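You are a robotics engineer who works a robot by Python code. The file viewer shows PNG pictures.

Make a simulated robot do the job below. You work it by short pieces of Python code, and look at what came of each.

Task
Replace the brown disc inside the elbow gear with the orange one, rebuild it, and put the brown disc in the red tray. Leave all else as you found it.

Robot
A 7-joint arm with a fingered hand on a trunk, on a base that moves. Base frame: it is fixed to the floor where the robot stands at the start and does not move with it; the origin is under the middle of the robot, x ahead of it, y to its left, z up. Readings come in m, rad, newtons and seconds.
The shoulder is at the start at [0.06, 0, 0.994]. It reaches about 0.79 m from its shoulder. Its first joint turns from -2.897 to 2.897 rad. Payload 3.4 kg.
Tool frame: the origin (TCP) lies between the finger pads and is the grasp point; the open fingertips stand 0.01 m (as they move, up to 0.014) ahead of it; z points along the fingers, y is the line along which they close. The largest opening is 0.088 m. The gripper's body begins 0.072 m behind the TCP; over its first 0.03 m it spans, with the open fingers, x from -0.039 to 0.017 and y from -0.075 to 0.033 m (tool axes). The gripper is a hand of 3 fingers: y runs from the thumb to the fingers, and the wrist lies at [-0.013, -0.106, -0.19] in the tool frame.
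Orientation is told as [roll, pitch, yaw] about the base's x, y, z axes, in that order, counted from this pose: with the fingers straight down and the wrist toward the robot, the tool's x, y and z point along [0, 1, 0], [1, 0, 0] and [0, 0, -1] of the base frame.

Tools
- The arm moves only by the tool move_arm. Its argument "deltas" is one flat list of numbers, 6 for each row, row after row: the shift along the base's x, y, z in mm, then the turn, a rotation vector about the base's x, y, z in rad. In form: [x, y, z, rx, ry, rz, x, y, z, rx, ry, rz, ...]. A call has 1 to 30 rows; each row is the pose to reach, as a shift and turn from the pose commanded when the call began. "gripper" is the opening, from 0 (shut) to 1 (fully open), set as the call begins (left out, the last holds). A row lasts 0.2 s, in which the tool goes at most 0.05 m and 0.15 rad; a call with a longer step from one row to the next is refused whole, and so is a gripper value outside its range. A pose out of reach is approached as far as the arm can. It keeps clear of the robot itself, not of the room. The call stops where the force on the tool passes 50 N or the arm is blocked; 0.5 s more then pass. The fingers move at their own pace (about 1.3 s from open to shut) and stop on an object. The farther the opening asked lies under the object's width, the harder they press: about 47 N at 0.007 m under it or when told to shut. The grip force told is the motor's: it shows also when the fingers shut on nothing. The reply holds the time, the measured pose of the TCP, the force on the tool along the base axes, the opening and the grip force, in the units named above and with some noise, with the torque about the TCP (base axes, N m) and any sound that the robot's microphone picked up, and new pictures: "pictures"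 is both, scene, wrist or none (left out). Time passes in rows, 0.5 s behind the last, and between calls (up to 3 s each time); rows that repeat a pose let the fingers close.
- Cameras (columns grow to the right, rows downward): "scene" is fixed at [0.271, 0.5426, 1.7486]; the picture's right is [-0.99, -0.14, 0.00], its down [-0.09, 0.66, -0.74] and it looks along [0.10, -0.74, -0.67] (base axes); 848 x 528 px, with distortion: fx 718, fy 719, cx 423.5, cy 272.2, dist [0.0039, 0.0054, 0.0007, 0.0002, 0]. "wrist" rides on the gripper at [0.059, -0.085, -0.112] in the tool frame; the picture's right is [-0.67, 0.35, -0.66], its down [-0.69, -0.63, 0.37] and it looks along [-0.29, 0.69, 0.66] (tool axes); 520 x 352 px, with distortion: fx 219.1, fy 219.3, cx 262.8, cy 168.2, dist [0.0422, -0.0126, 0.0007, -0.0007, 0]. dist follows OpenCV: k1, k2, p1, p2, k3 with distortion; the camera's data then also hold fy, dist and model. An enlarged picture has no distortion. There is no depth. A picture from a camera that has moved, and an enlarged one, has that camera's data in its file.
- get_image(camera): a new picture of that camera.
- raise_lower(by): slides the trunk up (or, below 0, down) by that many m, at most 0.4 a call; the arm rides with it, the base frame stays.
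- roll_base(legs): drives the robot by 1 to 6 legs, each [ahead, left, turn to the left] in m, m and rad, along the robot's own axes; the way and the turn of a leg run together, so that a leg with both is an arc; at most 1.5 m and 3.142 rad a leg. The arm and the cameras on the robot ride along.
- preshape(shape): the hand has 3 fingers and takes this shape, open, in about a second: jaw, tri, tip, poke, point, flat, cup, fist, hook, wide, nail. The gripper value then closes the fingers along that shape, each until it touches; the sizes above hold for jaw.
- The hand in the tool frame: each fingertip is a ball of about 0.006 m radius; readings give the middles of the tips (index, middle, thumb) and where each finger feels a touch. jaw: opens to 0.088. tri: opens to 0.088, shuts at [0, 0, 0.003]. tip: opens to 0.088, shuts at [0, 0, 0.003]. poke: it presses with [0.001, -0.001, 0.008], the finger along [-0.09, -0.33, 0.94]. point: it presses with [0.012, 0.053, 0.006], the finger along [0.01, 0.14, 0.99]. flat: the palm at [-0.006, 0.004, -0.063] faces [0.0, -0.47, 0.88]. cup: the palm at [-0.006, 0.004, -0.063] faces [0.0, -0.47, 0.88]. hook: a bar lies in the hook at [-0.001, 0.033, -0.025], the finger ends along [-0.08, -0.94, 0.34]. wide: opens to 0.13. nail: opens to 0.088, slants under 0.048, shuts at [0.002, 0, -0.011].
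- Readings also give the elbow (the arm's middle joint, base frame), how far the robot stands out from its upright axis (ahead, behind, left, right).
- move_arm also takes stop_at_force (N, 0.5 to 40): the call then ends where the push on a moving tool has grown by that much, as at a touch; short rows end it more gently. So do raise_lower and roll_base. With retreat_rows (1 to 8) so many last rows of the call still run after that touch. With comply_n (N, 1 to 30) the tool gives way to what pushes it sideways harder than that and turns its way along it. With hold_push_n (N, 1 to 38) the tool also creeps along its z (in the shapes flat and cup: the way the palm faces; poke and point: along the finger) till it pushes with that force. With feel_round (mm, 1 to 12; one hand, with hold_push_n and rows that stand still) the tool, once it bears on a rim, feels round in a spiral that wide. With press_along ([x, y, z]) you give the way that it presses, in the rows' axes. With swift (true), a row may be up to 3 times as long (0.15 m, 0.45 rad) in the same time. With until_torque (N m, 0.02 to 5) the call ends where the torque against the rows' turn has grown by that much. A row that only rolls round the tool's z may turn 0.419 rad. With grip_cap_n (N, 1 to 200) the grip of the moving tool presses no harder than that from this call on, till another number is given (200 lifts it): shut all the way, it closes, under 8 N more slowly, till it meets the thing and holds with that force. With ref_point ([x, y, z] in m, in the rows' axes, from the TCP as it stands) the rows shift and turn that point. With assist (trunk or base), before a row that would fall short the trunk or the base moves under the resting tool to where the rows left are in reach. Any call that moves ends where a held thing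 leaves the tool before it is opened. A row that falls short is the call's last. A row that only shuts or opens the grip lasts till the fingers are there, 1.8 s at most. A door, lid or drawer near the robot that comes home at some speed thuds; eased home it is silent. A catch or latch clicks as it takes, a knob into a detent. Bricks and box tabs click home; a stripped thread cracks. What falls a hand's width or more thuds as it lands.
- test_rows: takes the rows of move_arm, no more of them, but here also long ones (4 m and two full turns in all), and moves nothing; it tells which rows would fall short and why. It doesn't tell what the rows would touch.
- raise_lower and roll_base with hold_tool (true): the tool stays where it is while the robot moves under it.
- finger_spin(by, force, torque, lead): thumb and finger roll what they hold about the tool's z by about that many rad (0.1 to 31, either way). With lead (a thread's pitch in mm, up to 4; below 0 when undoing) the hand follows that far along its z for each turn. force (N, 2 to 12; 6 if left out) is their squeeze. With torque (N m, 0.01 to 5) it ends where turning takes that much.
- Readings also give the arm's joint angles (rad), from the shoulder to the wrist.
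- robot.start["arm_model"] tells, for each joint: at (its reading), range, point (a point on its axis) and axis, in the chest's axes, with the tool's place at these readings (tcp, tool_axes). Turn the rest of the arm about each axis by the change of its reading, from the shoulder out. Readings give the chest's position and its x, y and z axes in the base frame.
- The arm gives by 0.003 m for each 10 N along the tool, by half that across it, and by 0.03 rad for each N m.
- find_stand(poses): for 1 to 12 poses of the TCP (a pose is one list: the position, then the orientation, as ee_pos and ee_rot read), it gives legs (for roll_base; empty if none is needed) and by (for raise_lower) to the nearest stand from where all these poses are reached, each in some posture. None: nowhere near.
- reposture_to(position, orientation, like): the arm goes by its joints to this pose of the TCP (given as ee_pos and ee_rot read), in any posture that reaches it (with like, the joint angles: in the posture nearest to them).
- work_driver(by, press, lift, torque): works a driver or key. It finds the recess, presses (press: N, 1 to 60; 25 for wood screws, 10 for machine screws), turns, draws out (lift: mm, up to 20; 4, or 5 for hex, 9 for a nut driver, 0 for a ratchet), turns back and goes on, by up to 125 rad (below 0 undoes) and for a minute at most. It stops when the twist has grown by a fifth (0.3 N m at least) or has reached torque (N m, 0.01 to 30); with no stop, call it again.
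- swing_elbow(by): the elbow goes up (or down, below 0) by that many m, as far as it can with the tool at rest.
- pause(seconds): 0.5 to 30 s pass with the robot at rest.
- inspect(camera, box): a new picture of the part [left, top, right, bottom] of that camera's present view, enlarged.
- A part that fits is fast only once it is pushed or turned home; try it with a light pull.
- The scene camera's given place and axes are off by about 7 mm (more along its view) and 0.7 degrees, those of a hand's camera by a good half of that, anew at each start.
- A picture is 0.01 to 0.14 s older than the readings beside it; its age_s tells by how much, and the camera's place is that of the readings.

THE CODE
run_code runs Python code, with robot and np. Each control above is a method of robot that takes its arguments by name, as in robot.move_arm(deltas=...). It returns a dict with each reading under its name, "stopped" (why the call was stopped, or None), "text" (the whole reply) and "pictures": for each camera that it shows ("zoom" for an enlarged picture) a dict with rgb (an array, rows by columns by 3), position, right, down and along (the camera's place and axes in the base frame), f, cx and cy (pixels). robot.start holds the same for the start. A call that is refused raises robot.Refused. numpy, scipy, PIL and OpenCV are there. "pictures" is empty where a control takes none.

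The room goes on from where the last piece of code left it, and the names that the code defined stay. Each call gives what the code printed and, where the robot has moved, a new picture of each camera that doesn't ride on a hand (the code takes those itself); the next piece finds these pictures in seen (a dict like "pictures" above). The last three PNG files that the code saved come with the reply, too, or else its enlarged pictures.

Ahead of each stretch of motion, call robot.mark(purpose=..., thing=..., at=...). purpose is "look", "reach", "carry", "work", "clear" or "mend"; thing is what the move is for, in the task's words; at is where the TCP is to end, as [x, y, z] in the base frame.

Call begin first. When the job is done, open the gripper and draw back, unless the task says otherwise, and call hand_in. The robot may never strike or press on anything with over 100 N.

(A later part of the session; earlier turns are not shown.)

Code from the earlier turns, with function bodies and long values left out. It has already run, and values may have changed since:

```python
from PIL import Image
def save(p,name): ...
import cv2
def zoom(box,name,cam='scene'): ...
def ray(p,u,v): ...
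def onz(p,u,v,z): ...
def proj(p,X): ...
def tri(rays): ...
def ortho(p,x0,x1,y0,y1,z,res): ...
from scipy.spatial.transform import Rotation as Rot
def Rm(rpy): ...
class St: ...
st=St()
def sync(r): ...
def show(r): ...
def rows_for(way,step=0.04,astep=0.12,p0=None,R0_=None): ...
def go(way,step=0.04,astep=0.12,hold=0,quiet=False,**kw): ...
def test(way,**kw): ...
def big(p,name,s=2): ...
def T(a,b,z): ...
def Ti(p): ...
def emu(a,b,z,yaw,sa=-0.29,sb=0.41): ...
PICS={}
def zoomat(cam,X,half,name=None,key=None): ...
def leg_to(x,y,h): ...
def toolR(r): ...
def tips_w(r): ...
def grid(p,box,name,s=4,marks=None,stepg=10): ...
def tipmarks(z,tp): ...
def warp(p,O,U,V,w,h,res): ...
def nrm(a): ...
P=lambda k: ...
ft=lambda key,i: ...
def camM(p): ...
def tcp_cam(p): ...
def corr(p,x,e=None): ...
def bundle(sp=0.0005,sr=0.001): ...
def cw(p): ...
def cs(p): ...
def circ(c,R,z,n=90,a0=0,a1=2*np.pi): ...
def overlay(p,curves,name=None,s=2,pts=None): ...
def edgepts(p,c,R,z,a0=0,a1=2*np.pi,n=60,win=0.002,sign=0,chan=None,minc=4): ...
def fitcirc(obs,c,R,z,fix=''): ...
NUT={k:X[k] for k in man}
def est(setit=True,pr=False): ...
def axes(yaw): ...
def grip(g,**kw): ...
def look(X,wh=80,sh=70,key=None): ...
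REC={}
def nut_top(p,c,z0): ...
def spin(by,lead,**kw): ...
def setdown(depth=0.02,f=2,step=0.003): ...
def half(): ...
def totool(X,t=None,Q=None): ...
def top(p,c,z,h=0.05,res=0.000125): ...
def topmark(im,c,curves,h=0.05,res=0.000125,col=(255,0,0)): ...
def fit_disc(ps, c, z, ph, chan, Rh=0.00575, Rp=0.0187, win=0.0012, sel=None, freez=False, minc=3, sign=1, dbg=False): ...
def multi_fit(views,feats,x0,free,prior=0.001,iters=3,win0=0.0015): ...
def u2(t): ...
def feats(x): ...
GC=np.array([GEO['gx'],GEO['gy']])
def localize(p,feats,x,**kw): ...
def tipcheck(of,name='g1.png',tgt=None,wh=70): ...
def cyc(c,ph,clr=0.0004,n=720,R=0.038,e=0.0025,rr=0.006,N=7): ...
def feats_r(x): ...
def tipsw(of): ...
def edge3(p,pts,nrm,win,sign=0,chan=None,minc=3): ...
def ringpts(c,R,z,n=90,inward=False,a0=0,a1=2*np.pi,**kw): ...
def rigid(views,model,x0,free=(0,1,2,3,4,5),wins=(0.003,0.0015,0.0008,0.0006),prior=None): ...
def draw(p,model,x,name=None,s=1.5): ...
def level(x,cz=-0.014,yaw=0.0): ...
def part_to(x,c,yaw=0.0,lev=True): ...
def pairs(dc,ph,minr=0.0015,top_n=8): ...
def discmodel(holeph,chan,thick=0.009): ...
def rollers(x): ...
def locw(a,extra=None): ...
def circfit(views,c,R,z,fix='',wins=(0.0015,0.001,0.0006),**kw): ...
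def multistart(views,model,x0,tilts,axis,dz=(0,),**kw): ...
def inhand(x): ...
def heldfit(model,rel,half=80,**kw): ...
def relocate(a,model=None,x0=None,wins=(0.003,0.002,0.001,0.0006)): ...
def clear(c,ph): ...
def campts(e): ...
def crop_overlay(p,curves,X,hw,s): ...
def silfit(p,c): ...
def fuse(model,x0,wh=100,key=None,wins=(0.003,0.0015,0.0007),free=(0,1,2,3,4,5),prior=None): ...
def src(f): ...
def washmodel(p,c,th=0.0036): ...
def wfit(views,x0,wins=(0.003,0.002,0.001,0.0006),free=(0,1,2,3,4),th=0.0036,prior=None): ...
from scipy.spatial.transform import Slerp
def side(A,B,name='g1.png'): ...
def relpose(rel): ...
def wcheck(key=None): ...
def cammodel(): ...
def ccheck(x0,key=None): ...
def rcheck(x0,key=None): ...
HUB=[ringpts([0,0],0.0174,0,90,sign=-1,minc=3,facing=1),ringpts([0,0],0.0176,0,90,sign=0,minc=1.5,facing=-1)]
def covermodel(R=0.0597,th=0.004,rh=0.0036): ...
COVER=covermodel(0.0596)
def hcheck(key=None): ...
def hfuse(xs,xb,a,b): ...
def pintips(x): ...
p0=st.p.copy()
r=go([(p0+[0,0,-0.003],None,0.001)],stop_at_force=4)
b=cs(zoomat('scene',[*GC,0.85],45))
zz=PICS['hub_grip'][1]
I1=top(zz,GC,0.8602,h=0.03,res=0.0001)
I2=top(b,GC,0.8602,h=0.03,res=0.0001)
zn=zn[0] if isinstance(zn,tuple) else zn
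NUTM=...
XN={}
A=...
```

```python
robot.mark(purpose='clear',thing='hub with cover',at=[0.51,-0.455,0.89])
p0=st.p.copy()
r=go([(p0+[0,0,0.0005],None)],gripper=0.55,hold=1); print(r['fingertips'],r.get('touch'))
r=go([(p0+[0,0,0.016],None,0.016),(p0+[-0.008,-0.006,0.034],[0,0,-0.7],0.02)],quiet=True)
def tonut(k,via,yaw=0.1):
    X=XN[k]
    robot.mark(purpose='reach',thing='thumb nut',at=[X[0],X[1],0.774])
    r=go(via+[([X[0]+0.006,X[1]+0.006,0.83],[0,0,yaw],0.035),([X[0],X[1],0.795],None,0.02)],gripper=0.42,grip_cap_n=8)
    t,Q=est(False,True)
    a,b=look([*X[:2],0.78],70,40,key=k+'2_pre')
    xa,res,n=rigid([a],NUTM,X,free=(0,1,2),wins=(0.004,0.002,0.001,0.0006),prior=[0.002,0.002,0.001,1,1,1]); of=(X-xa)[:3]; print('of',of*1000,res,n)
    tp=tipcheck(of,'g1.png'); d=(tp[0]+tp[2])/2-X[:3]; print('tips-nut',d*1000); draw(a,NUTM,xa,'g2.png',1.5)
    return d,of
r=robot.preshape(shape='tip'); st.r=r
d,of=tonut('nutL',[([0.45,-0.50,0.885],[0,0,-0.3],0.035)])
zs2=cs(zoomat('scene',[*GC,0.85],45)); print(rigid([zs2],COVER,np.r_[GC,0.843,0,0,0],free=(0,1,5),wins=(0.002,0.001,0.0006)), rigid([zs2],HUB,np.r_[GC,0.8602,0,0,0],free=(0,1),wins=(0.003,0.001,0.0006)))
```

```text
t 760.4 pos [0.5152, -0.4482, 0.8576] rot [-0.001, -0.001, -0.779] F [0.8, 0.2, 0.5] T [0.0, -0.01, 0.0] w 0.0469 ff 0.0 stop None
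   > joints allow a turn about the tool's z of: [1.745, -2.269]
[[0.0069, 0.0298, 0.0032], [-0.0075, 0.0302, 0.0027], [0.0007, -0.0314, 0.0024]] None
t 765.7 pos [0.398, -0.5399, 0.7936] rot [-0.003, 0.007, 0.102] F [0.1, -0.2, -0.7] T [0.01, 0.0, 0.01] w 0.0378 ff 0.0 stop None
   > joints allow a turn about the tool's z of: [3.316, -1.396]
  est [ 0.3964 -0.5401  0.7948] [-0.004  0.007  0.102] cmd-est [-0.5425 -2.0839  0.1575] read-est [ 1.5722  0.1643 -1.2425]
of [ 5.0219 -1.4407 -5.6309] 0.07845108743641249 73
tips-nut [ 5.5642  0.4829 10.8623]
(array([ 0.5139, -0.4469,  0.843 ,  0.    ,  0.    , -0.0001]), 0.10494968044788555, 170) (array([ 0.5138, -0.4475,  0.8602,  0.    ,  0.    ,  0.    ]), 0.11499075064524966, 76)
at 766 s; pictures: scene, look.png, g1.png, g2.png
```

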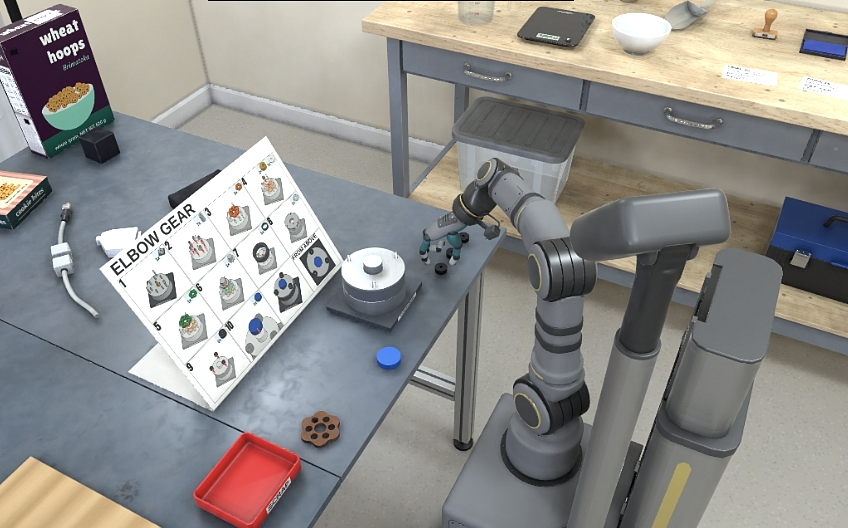

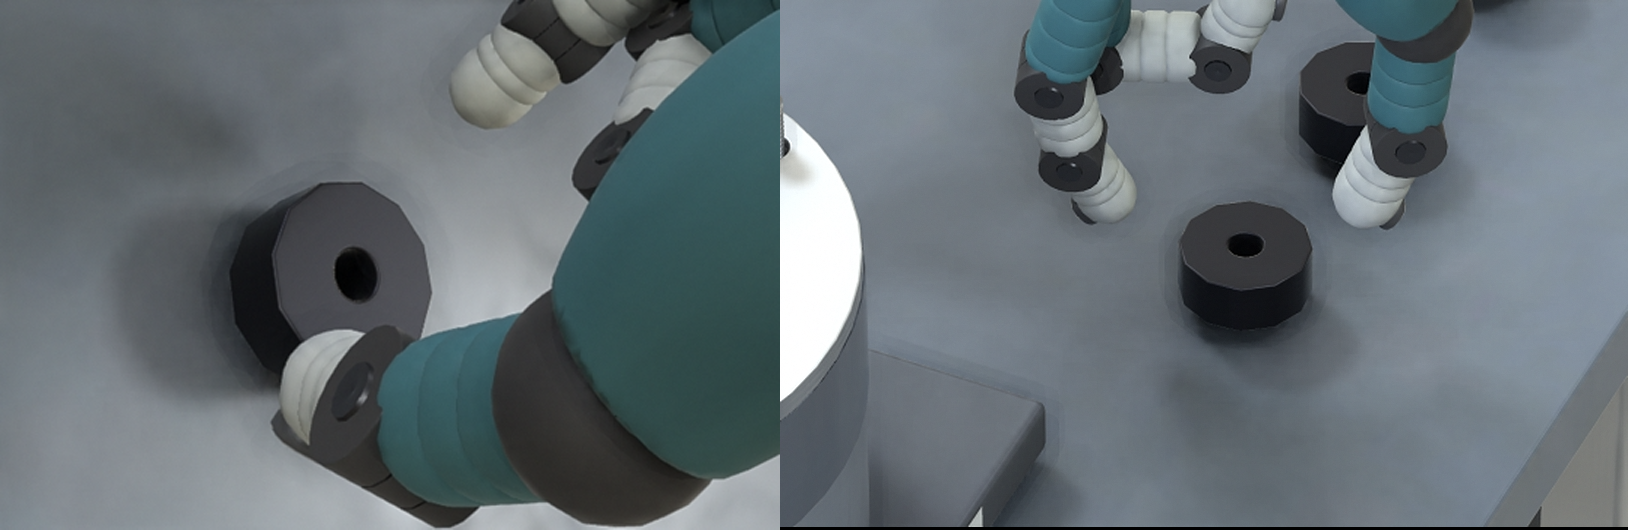

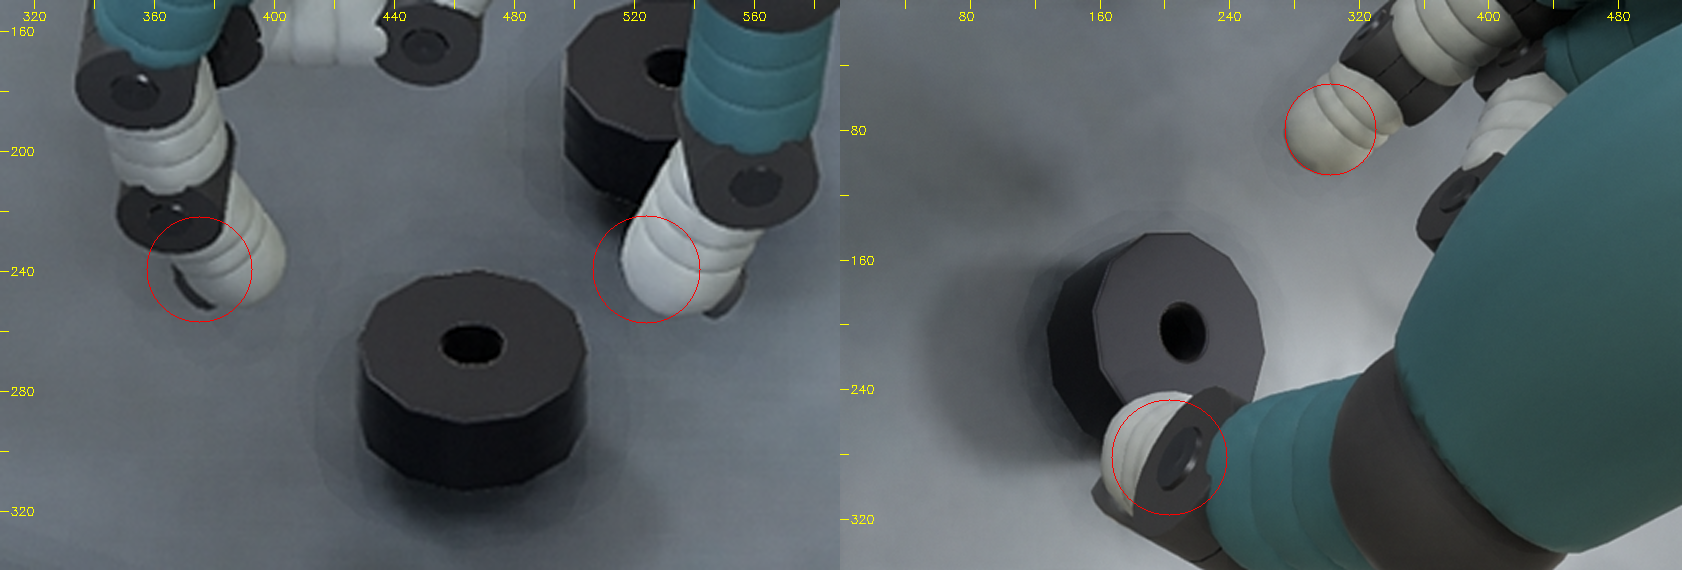

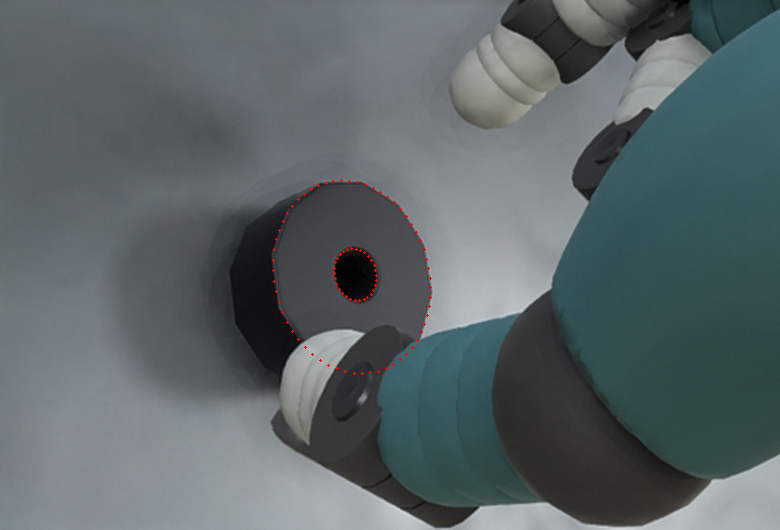

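```python
def nutmodel(R=0.0127,rh=0.0035): return [ringpts([0,0],R,0,72,sign=1,minc=3,facing=-1),ringpts([0,0],rh,0,30,sign=1,minc=2),ringpts([0,0],R,0,72,sign=-1,minc=1.5,facing=1)]
a,b,_=PICS['nutL2_pre']
for R_ in (0.0124,0.0126,0.0128):
    M=nutmodel(R_); o=rigid([b],M,XN['nutL'],free=(0,1),wins=(0.002,0.001,0.0007)); o2=rigid([a],M,XN['nutL'],free=(0,1,2),wins=(0.004,0.002,0.001,0.0007)); print(R_,o,(o[0]-o2[0])[:3]*1000,o2[1:])
NUTM=nutmodel(0.0126)
def nutoff(a,X,dz=0.0015):
    xa,res,n=rigid([a],NUTM,X+[0,0,dz,0,0,0],free=(0,1),wins=(0.004,0.002,0.001,0.0007)); return (X-xa)[:3]
of=nutoff(a,XN['nutL']); tp=tipcheck(of,'g1.png'); d=(tp[0]+tp[2])/2-XN['nutL'][:3]; print(of*1000,d*1000)
```

```text
0.0124 (array([ 0.3959, -0.5417,  0.776 ,  0.    ,  0.    ,  0.    ]), 0.1237274885512174, 90) [ 3.4262 -0.1331 -3.2691] (0.09879581099641113, 84)
0.0126 (array([ 0.3959, -0.5417,  0.776 ,  0.    ,  0.    ,  0.    ]), 0.09395931900141319, 90) [ 2.0776  0.6824 -1.3022] (0.10206096271654641, 84)
0.0128 (array([ 0.3959, -0.5417,  0.776 ,  0.    ,  0.    ,  0.    ]), 0.13344200522491523, 88) [0.8001 1.3959 0.606 ] (0.09946891557910051, 83)
[ 2.2374  0.153  -1.5   ] [ 2.7797  2.0766 14.9931]
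at 766 s; pictures: g1.png
```

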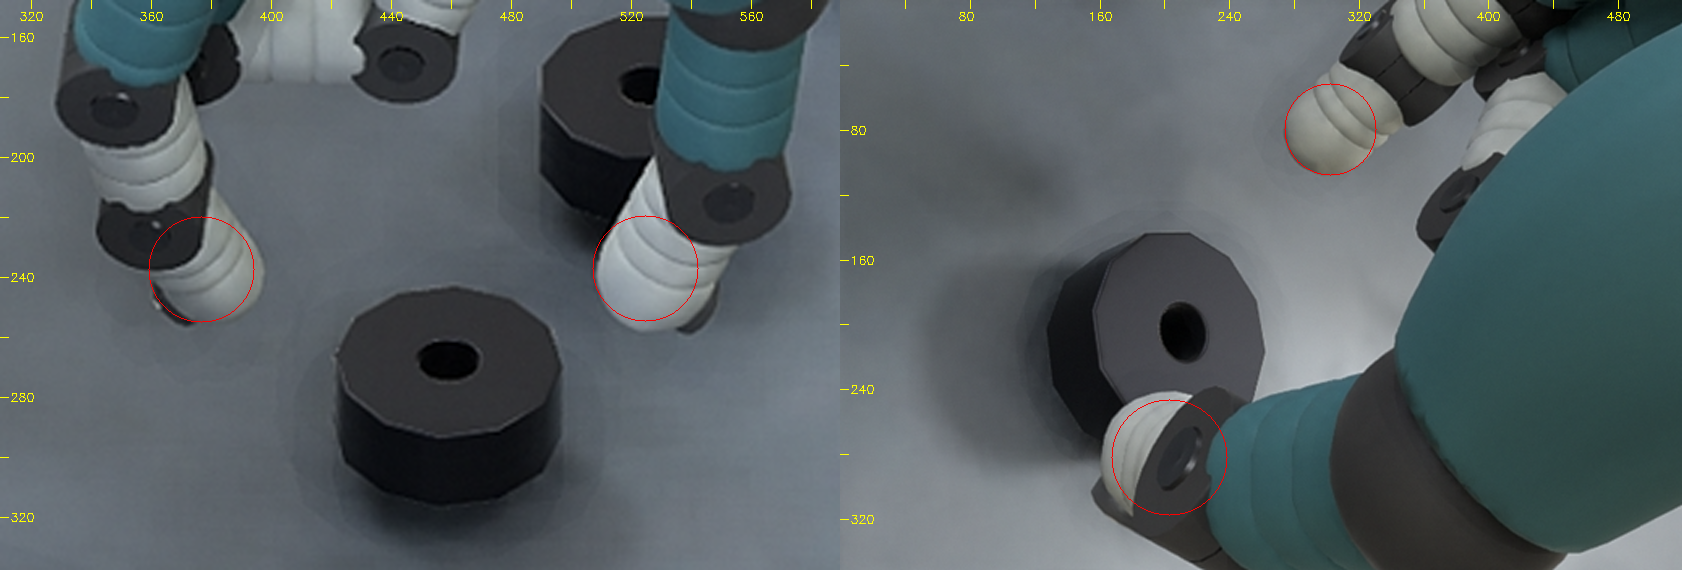

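```python
def picknut(k,d,of,gain=0.8):
    p0=st.p.copy(); sh=np.r_[-gain*d[:2],0]; dz=d[2]+0.0048
    r=go([(p0+sh+[0,0,-dz*0.55],None,0.012),(p0+sh+[0,0,-dz],None,0.01)],quiet=True)
    tp=tipsw(of); print('tips-nut',((tp[0]+tp[2])/2-XN[k][:3])*1000,r.get('touch'))
    r=go([(st.p,None)],gripper=0.0,grip_cap_n=7,hold=1); print(r['fingertips'])
    robot.mark(purpose='carry',thing='thumb nut',at=[NUT[k][0],NUT[k][1],0.862])
    p0=st.p.copy()
    r=go([(p0+[0,0,0.008],None,0.008),(p0+[0.003,0.003,0.035],None,0.015)]); t,Q=est(False,True)
    a,b=look(t-[0,0,0.003],55,35,key=k+'2_up')
    x0=XN[k]+np.r_[st.p-p0,0,0,0]
    xb,res,n=rigid([b],NUTM,x0,free=(0,1,3,4),wins=(0.003,0.002,0.001,0.0007)); print('scene',xb,res,n)
    xs,res,n=rigid([a],NUTM,xb-np.r_[of,0,0,0],free=(0,1,2,3,4),wins=(0.003,0.002,0.001,0.0007)); print('wrist',xs,res,n)
    side(draw(a,NUTM,xs,None,1.5),draw(b,NUTM,xb,None,1))
    return xb,xs
d[0]-=0.0008
xb_,xs=picknut('nutL',d,of)
```

```text
tips-nut [ 1.2405  0.4708 -6.2013] None
t 768.2 pos [0.3952, -0.5443, 0.7758] rot [-0.002, 0.007, 0.102] F [-0.5, 0.1, 0.6] T [0.01, 0.0, 0.02] w 0.0205 ff 7.7 stop None
   > mean force: [-0.15, -0.07, 0.19]
   > touch: [[-0.0003, 0.0117, 0.0029], -, [0.0016, -0.0125, 0.0025]]
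   > joints allow a turn about the tool's z of: [3.665, -1.571]
[[-0.0006, 0.0163, 0.0026], [-0.008, -0.0027, -0.0451], [0.0006, -0.0186, 0.0025]]
t 769.3 pos [0.3988, -0.5383, 0.8081] rot [-0.003, 0.007, 0.102] F [-0.1, -0.3, 1.0] T [-0.03, 0.01, -0.02] w 0.0201 ff 7.2 stop None
   > touch: [[0.0002, 0.0111, 0.0027], -, [0.0006, -0.0133, 0.0015]]
   > joints allow a turn about the tool's z of: [3.316, -1.222]
  est [ 0.3974 -0.538   0.8092] [-0.0019  0.0067  0.1035] cmd-est [-0.1136 -2.8245  0.9646] read-est [ 1.3848 -0.3151 -1.1423]
scene [ 0.3972 -0.537   0.811   0.0005  0.009   0.    ] 0.11461436513771073 89
wrist [ 0.3966 -0.5381  0.8112 -0.0094  0.014   0.    ] 0.08670172907002116 75
at 769 s; pictures: scene, look.png, g1.png
```

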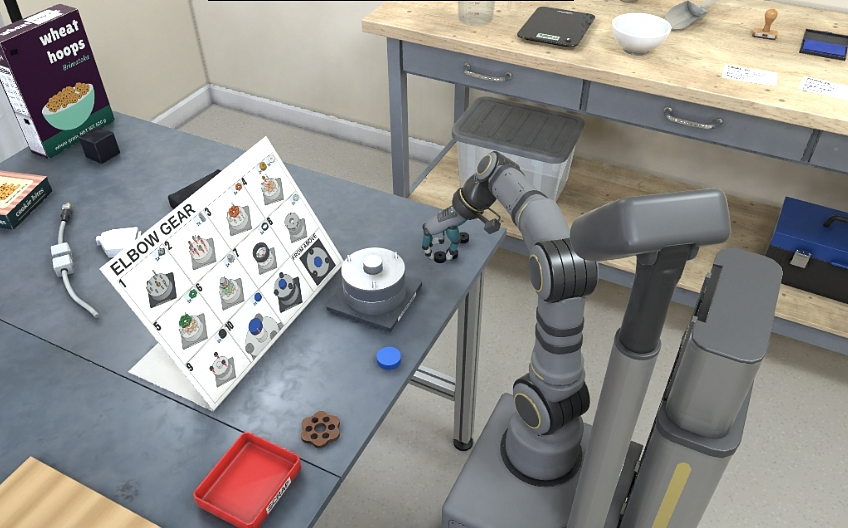

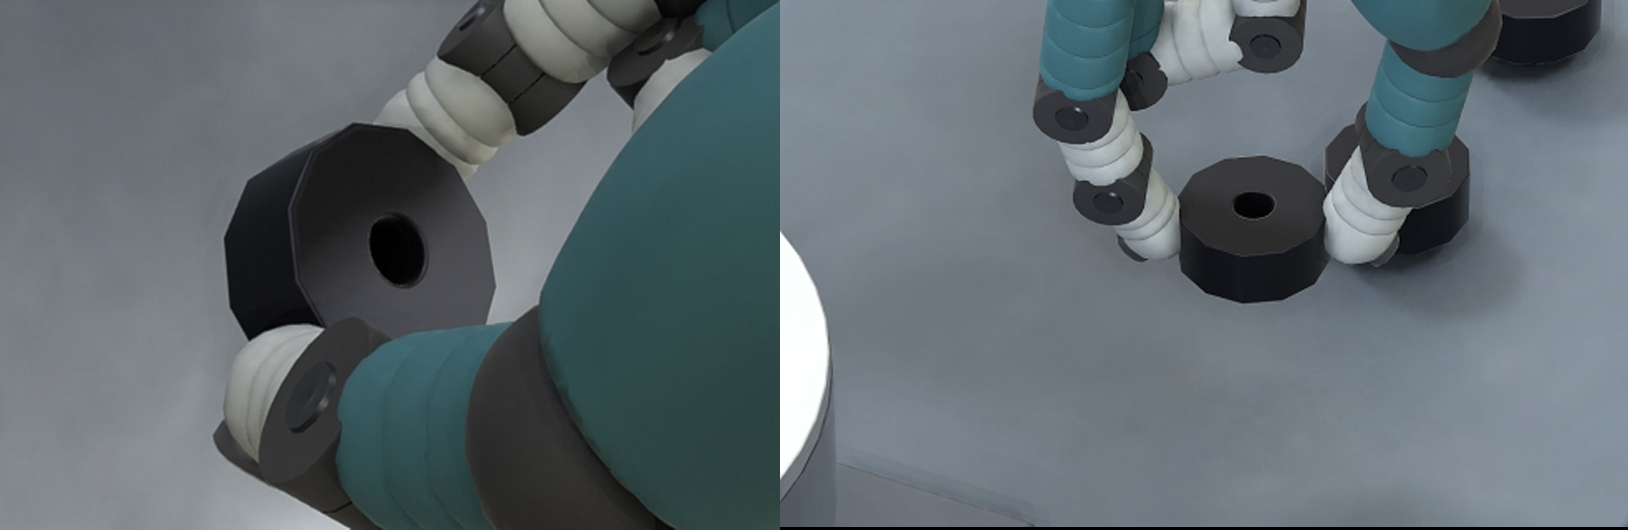

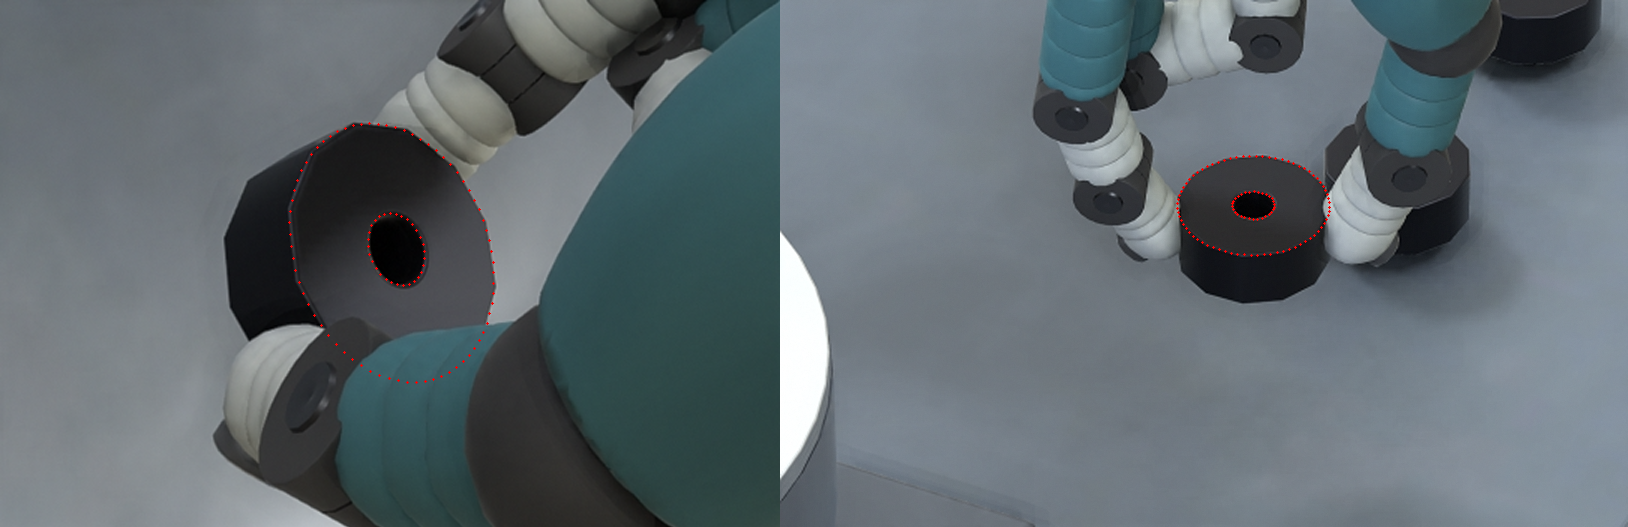

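```python
XCOV=np.array([0.5139,-0.4470,0.843,0,0,0.])
STUD={'nutF':GC+0.052*u2(-0.2967),'nutL':GC+0.052*u2(-0.2967+2*np.pi/3),'nutR':GC+0.052*u2(-0.2967-2*np.pi/3)}
def ncheck(k,z0,key=None,x0=None):
    c=STUD[k]; x0=np.r_[c,z0,0,0,0] if x0 is None else x0
    a,b=look([*(0.7*c+0.3*GC),0.852],130,45,key=key)
    aq,dx,res,n=relocate(a,COVER,XCOV,wins=(0.003,0.002,0.001,0.0006)); print('  wrist off',dx*1000,res,n)
    a2=cw(zoomat('wrist',x0[:3],55)); a2['position']=a2['position']+dx
    xb,res,n=rigid([b],NUTM,x0,free=(0,1),wins=(0.004,0.002,0.001,0.0007)); print('  scene',xb,res,n)
    x,res,n=rigid([a2,b],NUTM,xb,free=(0,1,2,3,4),wins=(0.003,0.002,0.001,0.0007))
    bot=x[:3]+Rot.from_rotvec([x[3],x[4],0]).apply([0,0,-0.016])
    print('  fused',x,res,n,'top-stud',(x[:2]-c)*1000,'bottom-stud',(bot[:2]-c)*1000)
    R=Rot.from_rotvec([x[3],x[4],0]).as_matrix(); cv=[m[0]@R.T+x[:3] for m in NUTM]; sh=[circ(c,0.002,0.8545,16),circ(c,0.003,0.844,20)]
    side(overlay(a2,cv+sh,None,1.5),overlay(b,cv+sh,None,1))
    return x
def carrynut(k,xb,xs,yaw):
    x=xb.copy(); x[3:5]=(xb[3:5]+xs[3:5])/2; c=STUD[k]
    pt,Rt=part_to(x,[c[0],c[1],0.873],yaw=yaw-st.R.as_euler('xyz')[2]); print(pt,Rt.as_euler('xyz'))
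    p0=st.p.copy(); dv=pt[:2]-p0[:2]; L=np.linalg.norm(dv); e=dv/L
    sl=Slerp([0,1],Rot.concatenate([st.R,Rt]))
    way=[(np.r_[p0[:2]+0.012*e,0.85],sl(0.15),0.025),(np.r_[p0[:2]+0.042*e,0.888],sl(0.45),0.03),(np.r_[pt[:2]-0.014*e,0.889],Rt,0.032),(np.r_[pt[:2],0.88],Rt,0.012),(pt,Rt,0.006)]
    r=go(way); return ncheck(k,0.873,k+'2_over')
xn=carrynut('nutL',xb_,xs,0.6)
```

```text
[ 0.5046 -0.4002  0.8722] [ 0.0033 -0.0119  0.6   ]
t 772.1 pos [0.5061, -0.3982, 0.8721] rot [-0.001, -0.005, 0.606] F [-0.5, -0.6, -0.6] T [-0.03, -0.03, 0.01] w 0.0201 ff 7.7 stop None
   > touch: [[0.0002, 0.0111, 0.0032], -, [0.0013, -0.0133, 0.0017]]
   > joints allow a turn about the tool's z of: [2.967, -0.873]
  wrist off [ 1.0206  1.9349 -0.9207] 0.0765456850815277 81
  scene [ 0.5057 -0.3986  0.873   0.      0.      0.    ] 0.1200792744643353 85
  fused [ 0.5053 -0.3975  0.874  -0.004   0.0204  0.    ] 0.10235222723642412 159 top-stud [ 2.6145 -0.546 ] bottom-stud [ 2.2882 -0.6105]
at 772 s; pictures: scene, look.png, g1.png
```

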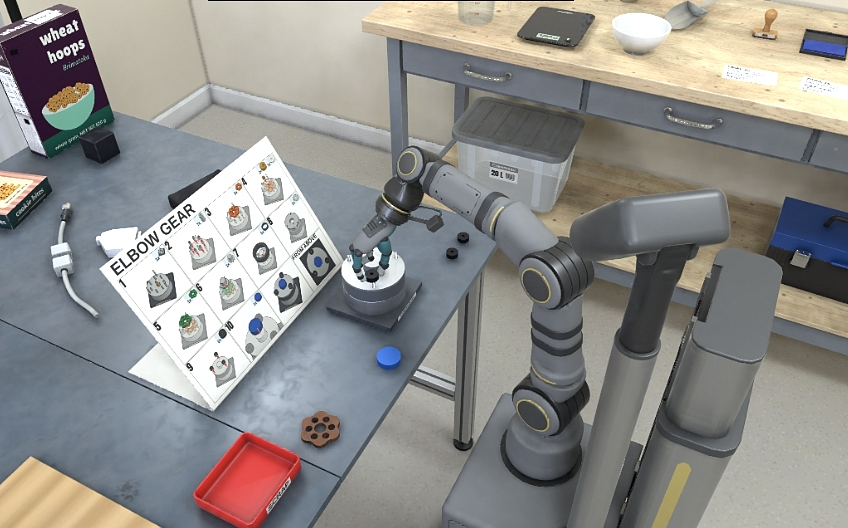

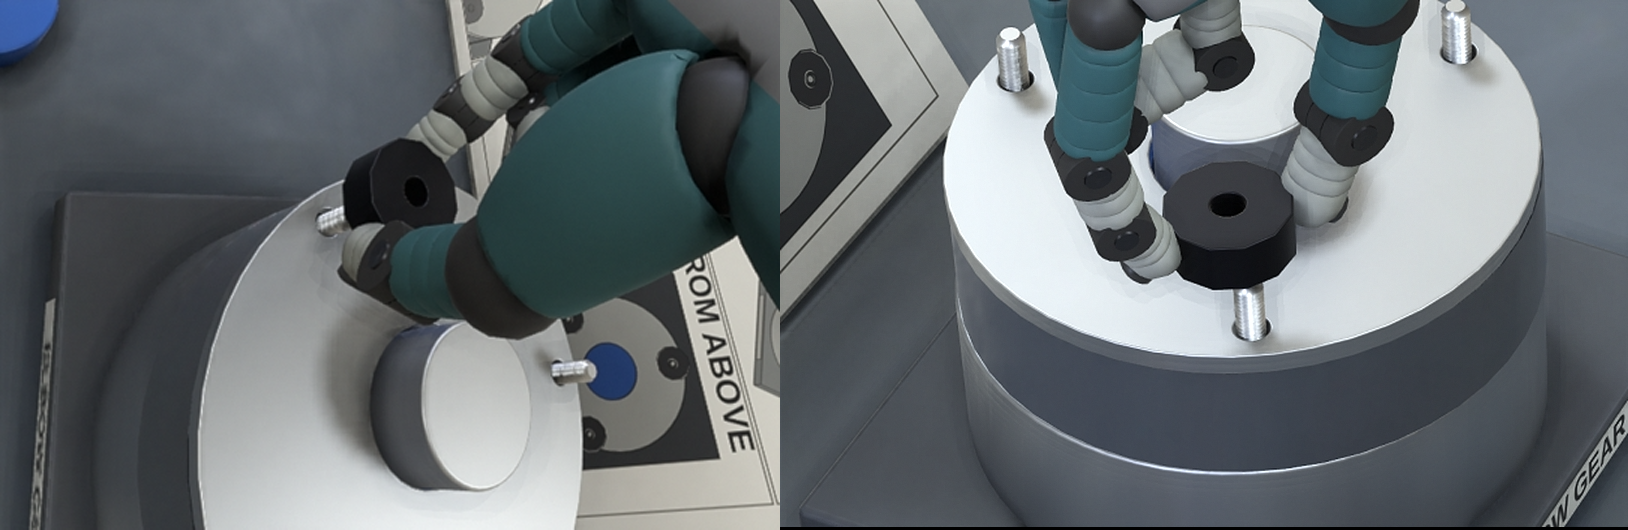

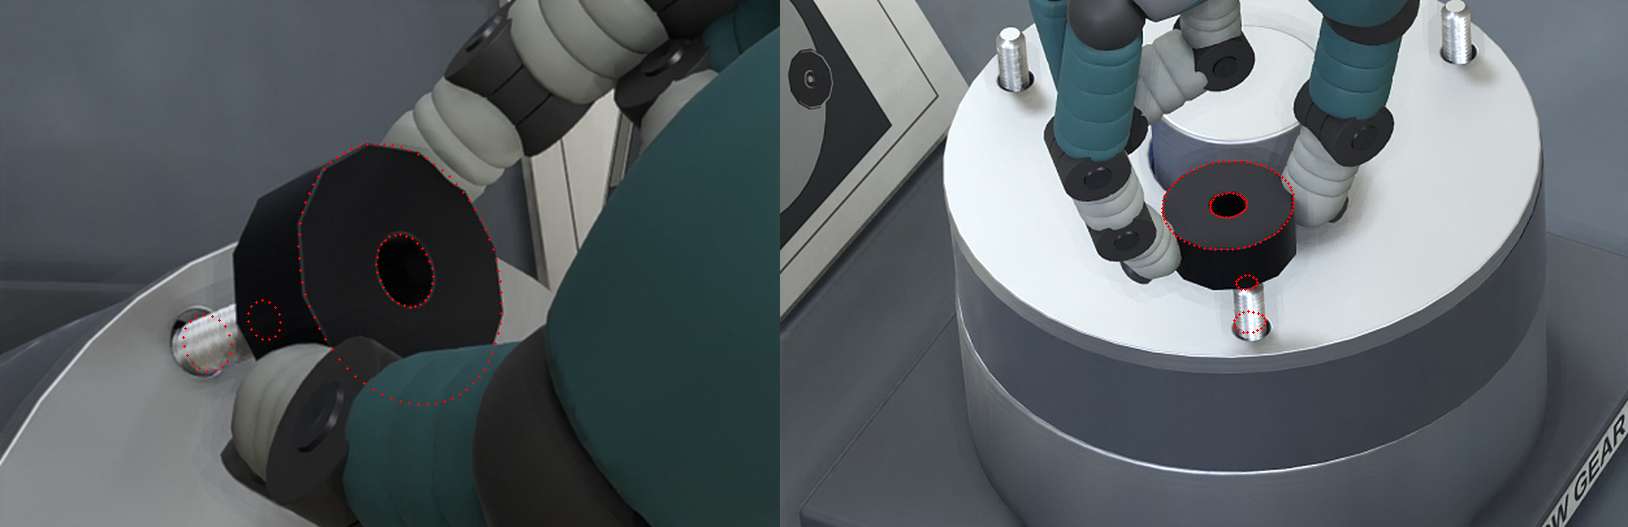

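```python
def setnut(k,xn,gain=0.85):
    c=STUD[k]; robot.mark(purpose='work',thing='thumb nut',at=[c[0],c[1],0.857])
    tgt=xn[:2]+gain*(c-xn[:2])
    p1,R1=part_to(xn,[tgt[0],tgt[1],0.8718])
    r=go([(p1,R1,0.002),(p1-[0,0,0.0105],R1,0.0013)],stop_at_force=2.0); t,Q=est(False,True); print(r['fingertips'])
    return ncheck(k,t[2]+0.0015,k+'2_on')
xn=setnut('nutL',xn)
```

```text
t 775.0 pos [0.504, -0.3984, 0.8603] rot [-0.007, -0.02, 0.607] F [-0.1, 1.9, 0.6] T [0.0, -0.03, 0.03] w 0.02 ff 6.8 stop stopped in row 11: the force on the tool changed by as much as was asked; the commanded pose now lies on the row's line, as far along as the tool got
   > touch: [[-0.0002, 0.0117, 0.0034], -, [0.0007, -0.0129, 0.003]]
   > joints allow a turn about the tool's z of: [2.967, -1.047]
   > stopped in row 11: the force on the tool changed by as much as was asked; the commanded pose now lies on the row's line, as far along as the tool got
  est [ 0.5017 -0.3984  0.8616] [-0.0071 -0.0207  0.6075] cmd-est [ 2.2962 -0.0257 -1.3046] read-est [ 2.2962 -0.0257 -1.3046]
[[-0.0006, 0.0163, 0.0026], [-0.008, -0.0021, -0.0492], [0.0004, -0.0167, 0.0016]]
  wrist off [ 2.5085  1.343  -1.8107] 0.06656319450852599 71
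  scene [ 0.5024 -0.3967  0.8631  0.      0.      0.    ] 0.12015061649073289 85
  fused [ 0.5026 -0.3971  0.8627 -0.0019  0.0098  0.    ] 0.1047184070478574 160 top-stud [-0.0863 -0.1754] bottom-stud [-0.2437 -0.2051]
at 775 s; pictures: scene, look.png, g1.png
```

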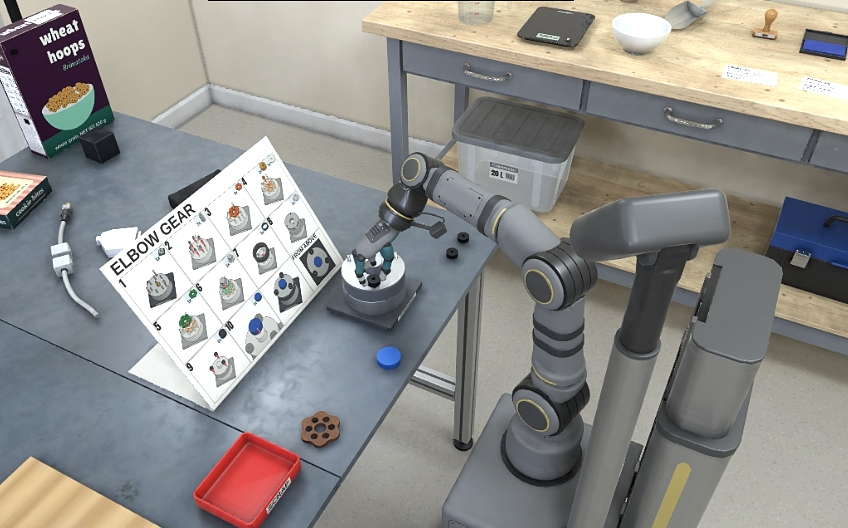

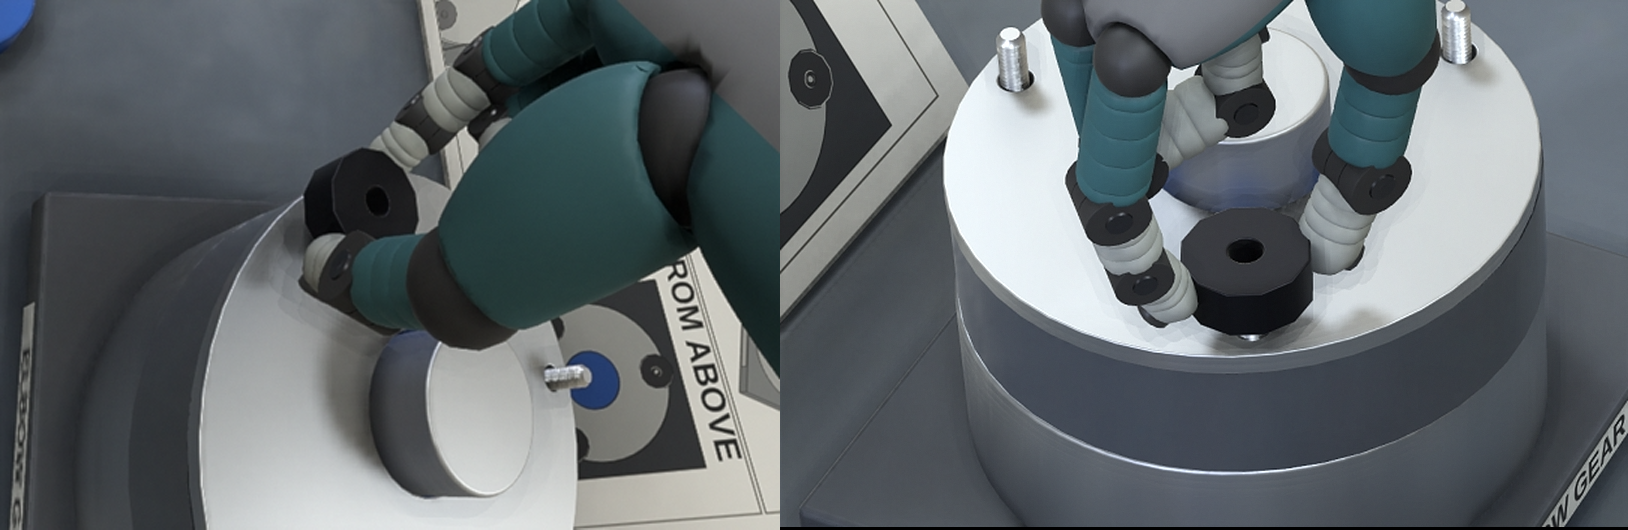

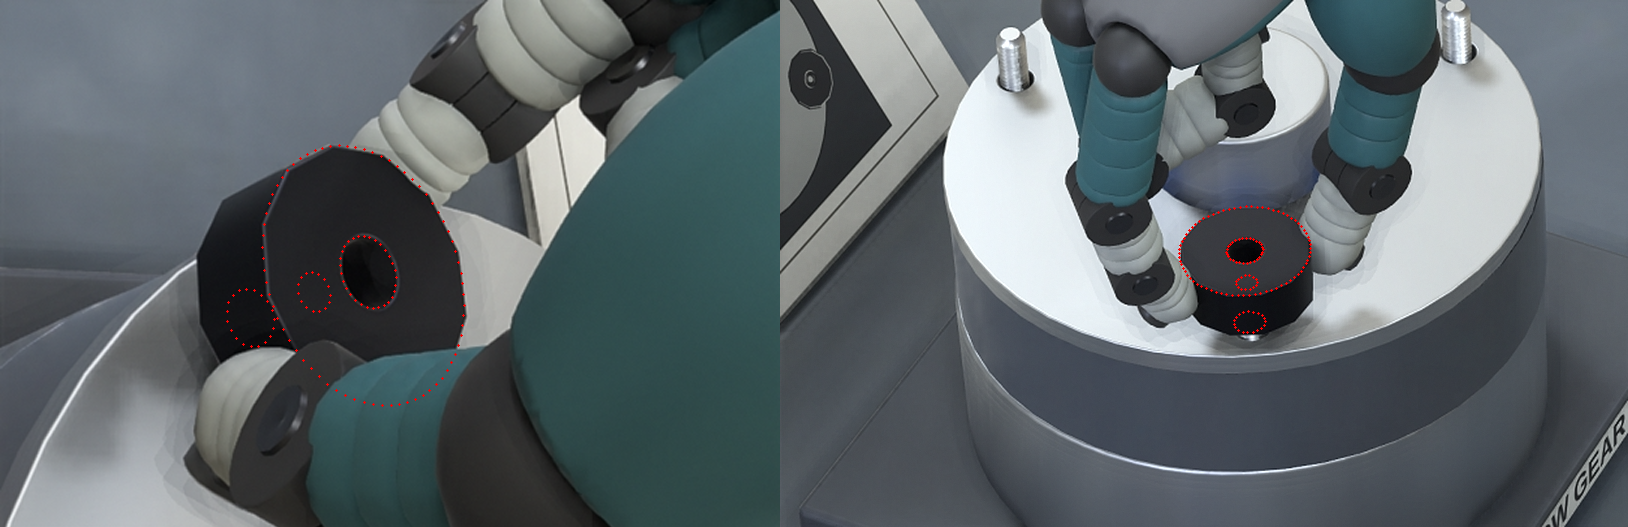

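```python
r=go([(st.p+[0,0.0005,0],[0,0,0.6])],quiet=True)
r=spin(6.2,1.0,force=6)
print(r['text'][-600:])
b=cs(zoomat('scene',[*STUD['nutL'],0.855],45,'z1.png'))
def nutz(k,b,z0):
    x,res,n=rigid([b],NUTM,np.r_[STUD[k],z0,0,0,0],free=(2,),wins=(0.003,0.002,0.001,0.0007)); return x[2],res,n
print(nutz('nutL',b,0.862), nutz('nutL',PICS['nutL2_on'][1],0.862), nutz('nutL',PICS['nutL_at'][1],0.859))
```

```text
t 796.5 pos [0.502, -0.3996, 0.8582] rot [0.001, -0.005, 0.597] F [-0.5, -0.4, -0.2] T [-0.01, 0.02, 0.03] w 0.0261 ff 0.1 stop None
   > fingers rolled: 6.178
   > strokes: 10
[[0.0055, 0.0198, 0.0039], [-0.008, -0.0017, -0.0424], [-0.0051, -0.0199, 0.0021]] wall 61.60898542404175
  est [ 0.502  -0.3972  0.8599] [ 0.0001 -0.0064  0.5978] cmd-est [ 2.046  -0.686   0.3563] read-est [ 0.046  -2.386  -1.7437]
05, 0.597]
force: [-0.5, -0.4, -0.2]
torque: [-0.01, 0.02, 0.03]
grip_width: 0.0261
finger_force: 0.1
shape: tip
fingertips: [[0.0055, 0.0198, 0.0039], [-0.008, -0.0017, -0.0424], [-0.0051, -0.0199, 0.0021]]
joint angles: [0.26, -0.037, -0.145, 1.681, 0.641, 1.37, -1.428]
elbow: [0.1888, -0.2595, 1.0381]
trunk travel left (down, up): [-0.248, 0.342]
robot x, y, heading: [0.1184, -0.2228, -0.335]
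stands out: [0.458, 0.27, 0.28, 0.263]
chest position: [0.1165, -0.2219, 0.7755]
chest axes: [[0.945, -0.327, 0.0005], [0.327, 0.945, -0.0004], [-0.0003, 0.0005, 1.0]]
fingers rolled: 6.178
strokes: 10
(np.float64(0.8614304661748119), 0.13918745293928225, 88) (np.float64(0.8627597443547554), 0.13338975178939227, 89) (np.float64(0.8588255242264115), 0.13288415246230645, 86)
at 797 s; pictures: scene, z1.png
```

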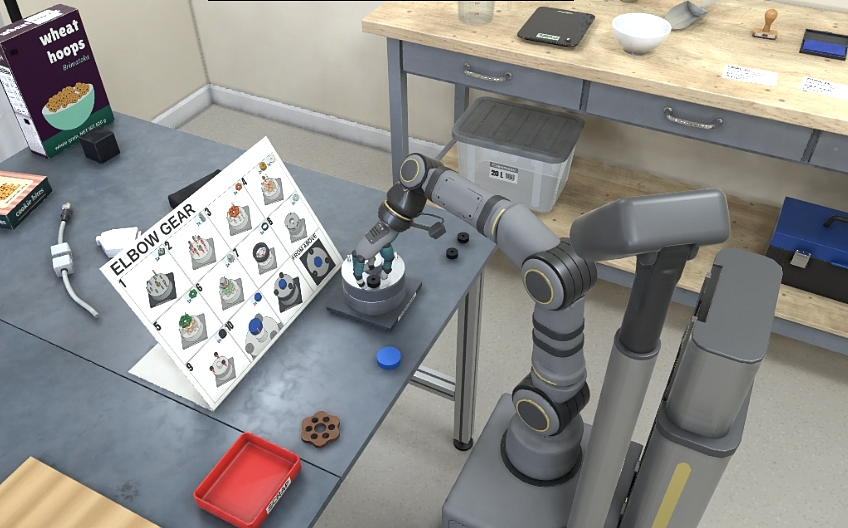

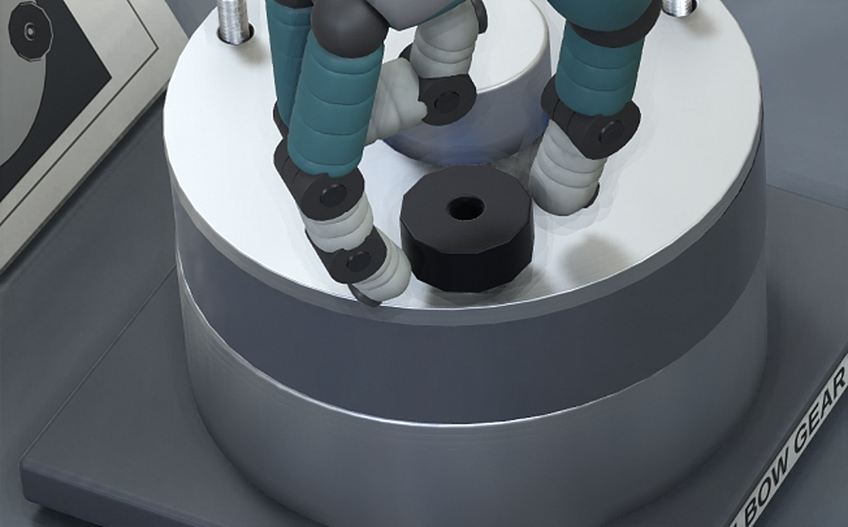

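```python
r=spin(22,1.0,force=7,torque=0.1)
b=cs(zoomat('scene',[*STUD['nutL'],0.855],45,'z1.png'))
print(nutz('nutL',b,0.8595))
```

```text
t 859.5 pos [0.4948, -0.3839, 0.8379] rot [-0.001, -0.01, 0.376] F [-4.8, -0.8, 8.4] T [-0.03, -0.19, -0.03] w 0.0335 ff 0.1 stop the twist at the wrist rose to the torque asked for
   > mean force: [-2.75, 0.42, 6.47]
   > touch: [-, [-0.009, 0.0089, -0.0193], -]
   > fingers rolled: 14.015
   > strokes: 23
   > stopped: the twist at the wrist rose to the torque asked for
[[-0.0004, 0.0232, 0.0043], [-0.0069, -0.0032, -0.0395], [-0.0001, -0.0238, 0.0021]] wall 229.67449069023132
  est [ 0.4956 -0.3833  0.8374] [ 0.     -0.0107  0.3727] cmd-est [  8.4356 -14.6387  22.8805] read-est [-0.7644 -0.6387  0.4805]
(np.float64(0.8606401405385345), 0.21665379878521573, 38)
at 860 s; pictures: scene, z1.png
```

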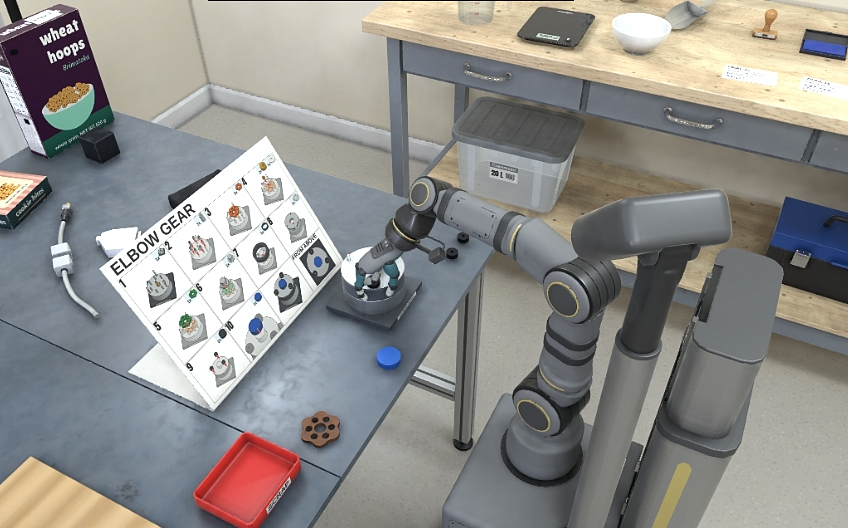

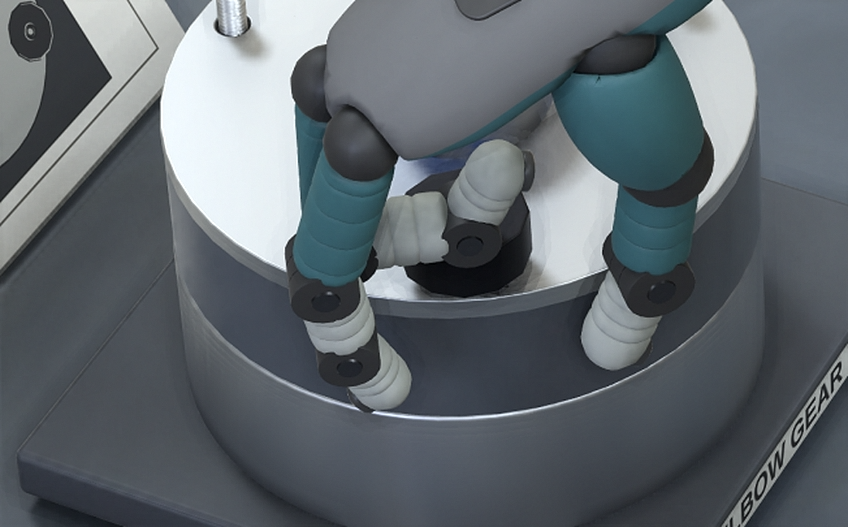

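```python
print(st.r['text'])
robot.mark(purpose='mend',thing='thumb nut',at=[0.4956,-0.383,0.87])
sync(st.r); est(True,True); p0=st.p.copy()
r=go([(p0+[0,0.001,0.008],None,0.008),(p0+[0,0.001,0.032],None,0.015)],gripper=0.42); print(r['fingertips'],r.get('touch'))
a,b=look([*STUD['nutL'],0.855],110,45,key='nutL2_drift')
print(nutz('nutL',b,0.8595)); print(rigid([b],COVER,XCOV,free=(0,1,5),wins=(0.002,0.001,0.0006)))
side(PICS['nutL_at'][1]['rgb'],cs(zoomat('scene',[*STUD['nutL'],0.855],70))['rgb'])
```

```text
time: 859.5
ee_pos: [0.4948, -0.3839, 0.8379]
ee_rot: [-0.001, -0.01, 0.376]
force: [-4.8, -0.8, 8.4]
mean force: [-2.75, 0.42, 6.47]
torque: [-0.03, -0.19, -0.03]
grip_width: 0.0335
finger_force: 0.1
shape: tip
fingertips: [[-0.0004, 0.0232, 0.0043], [-0.0069, -0.0032, -0.0395], [-0.0001, -0.0238, 0.0021]]
touch: [-, [-0.009, 0.0089, -0.0193], -]
joint angles: [0.25, -0.183, -0.108, 1.897, 0.602, 1.15, -1.239]
elbow: [0.1614, -0.2389, 1.0392]
trunk travel left (down, up): [-0.248, 0.342]
robot x, y, heading: [0.1184, -0.2228, -0.335]
stands out: [0.449, 0.27, 0.28, 0.263]
chest position: [0.1162, -0.2215, 0.7741]
chest axes: [[0.945, -0.327, 0.0016], [0.327, 0.945, -0.0002], [-0.0014, 0.0007, 1.0]]
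fingers rolled: 14.015
strokes: 23
stopped: the twist at the wrist rose to the torque asked for
  est [ 0.4956 -0.3833  0.8374] [ 0.     -0.0107  0.3727] cmd-est [-0.7644 -0.6387  0.4805] read-est [-0.7644 -0.6387  0.4805]
t 860.8 pos [0.4957, -0.3806, 0.8662] rot [0.003, -0.004, 0.375] F [0.0, 0.5, 0.3] T [-0.03, -0.01, 0.0] w 0.0372 ff 0.1 stop None
   > joints allow a turn about the tool's z of: [2.269, -1.222]
[[-0.0001, 0.0248, 0.0046], [-0.0081, -0.0027, -0.0398], [-0.0002, -0.0254, 0.0021]] None
(np.float64(0.8605568594869063), 0.18981745566948316, 81)
(array([ 0.515 , -0.449 ,  0.843 ,  0.    ,  0.    , -0.0025]), 0.06954172124196134, 78)
at 861 s; pictures: scene, look.png, g1.png
```

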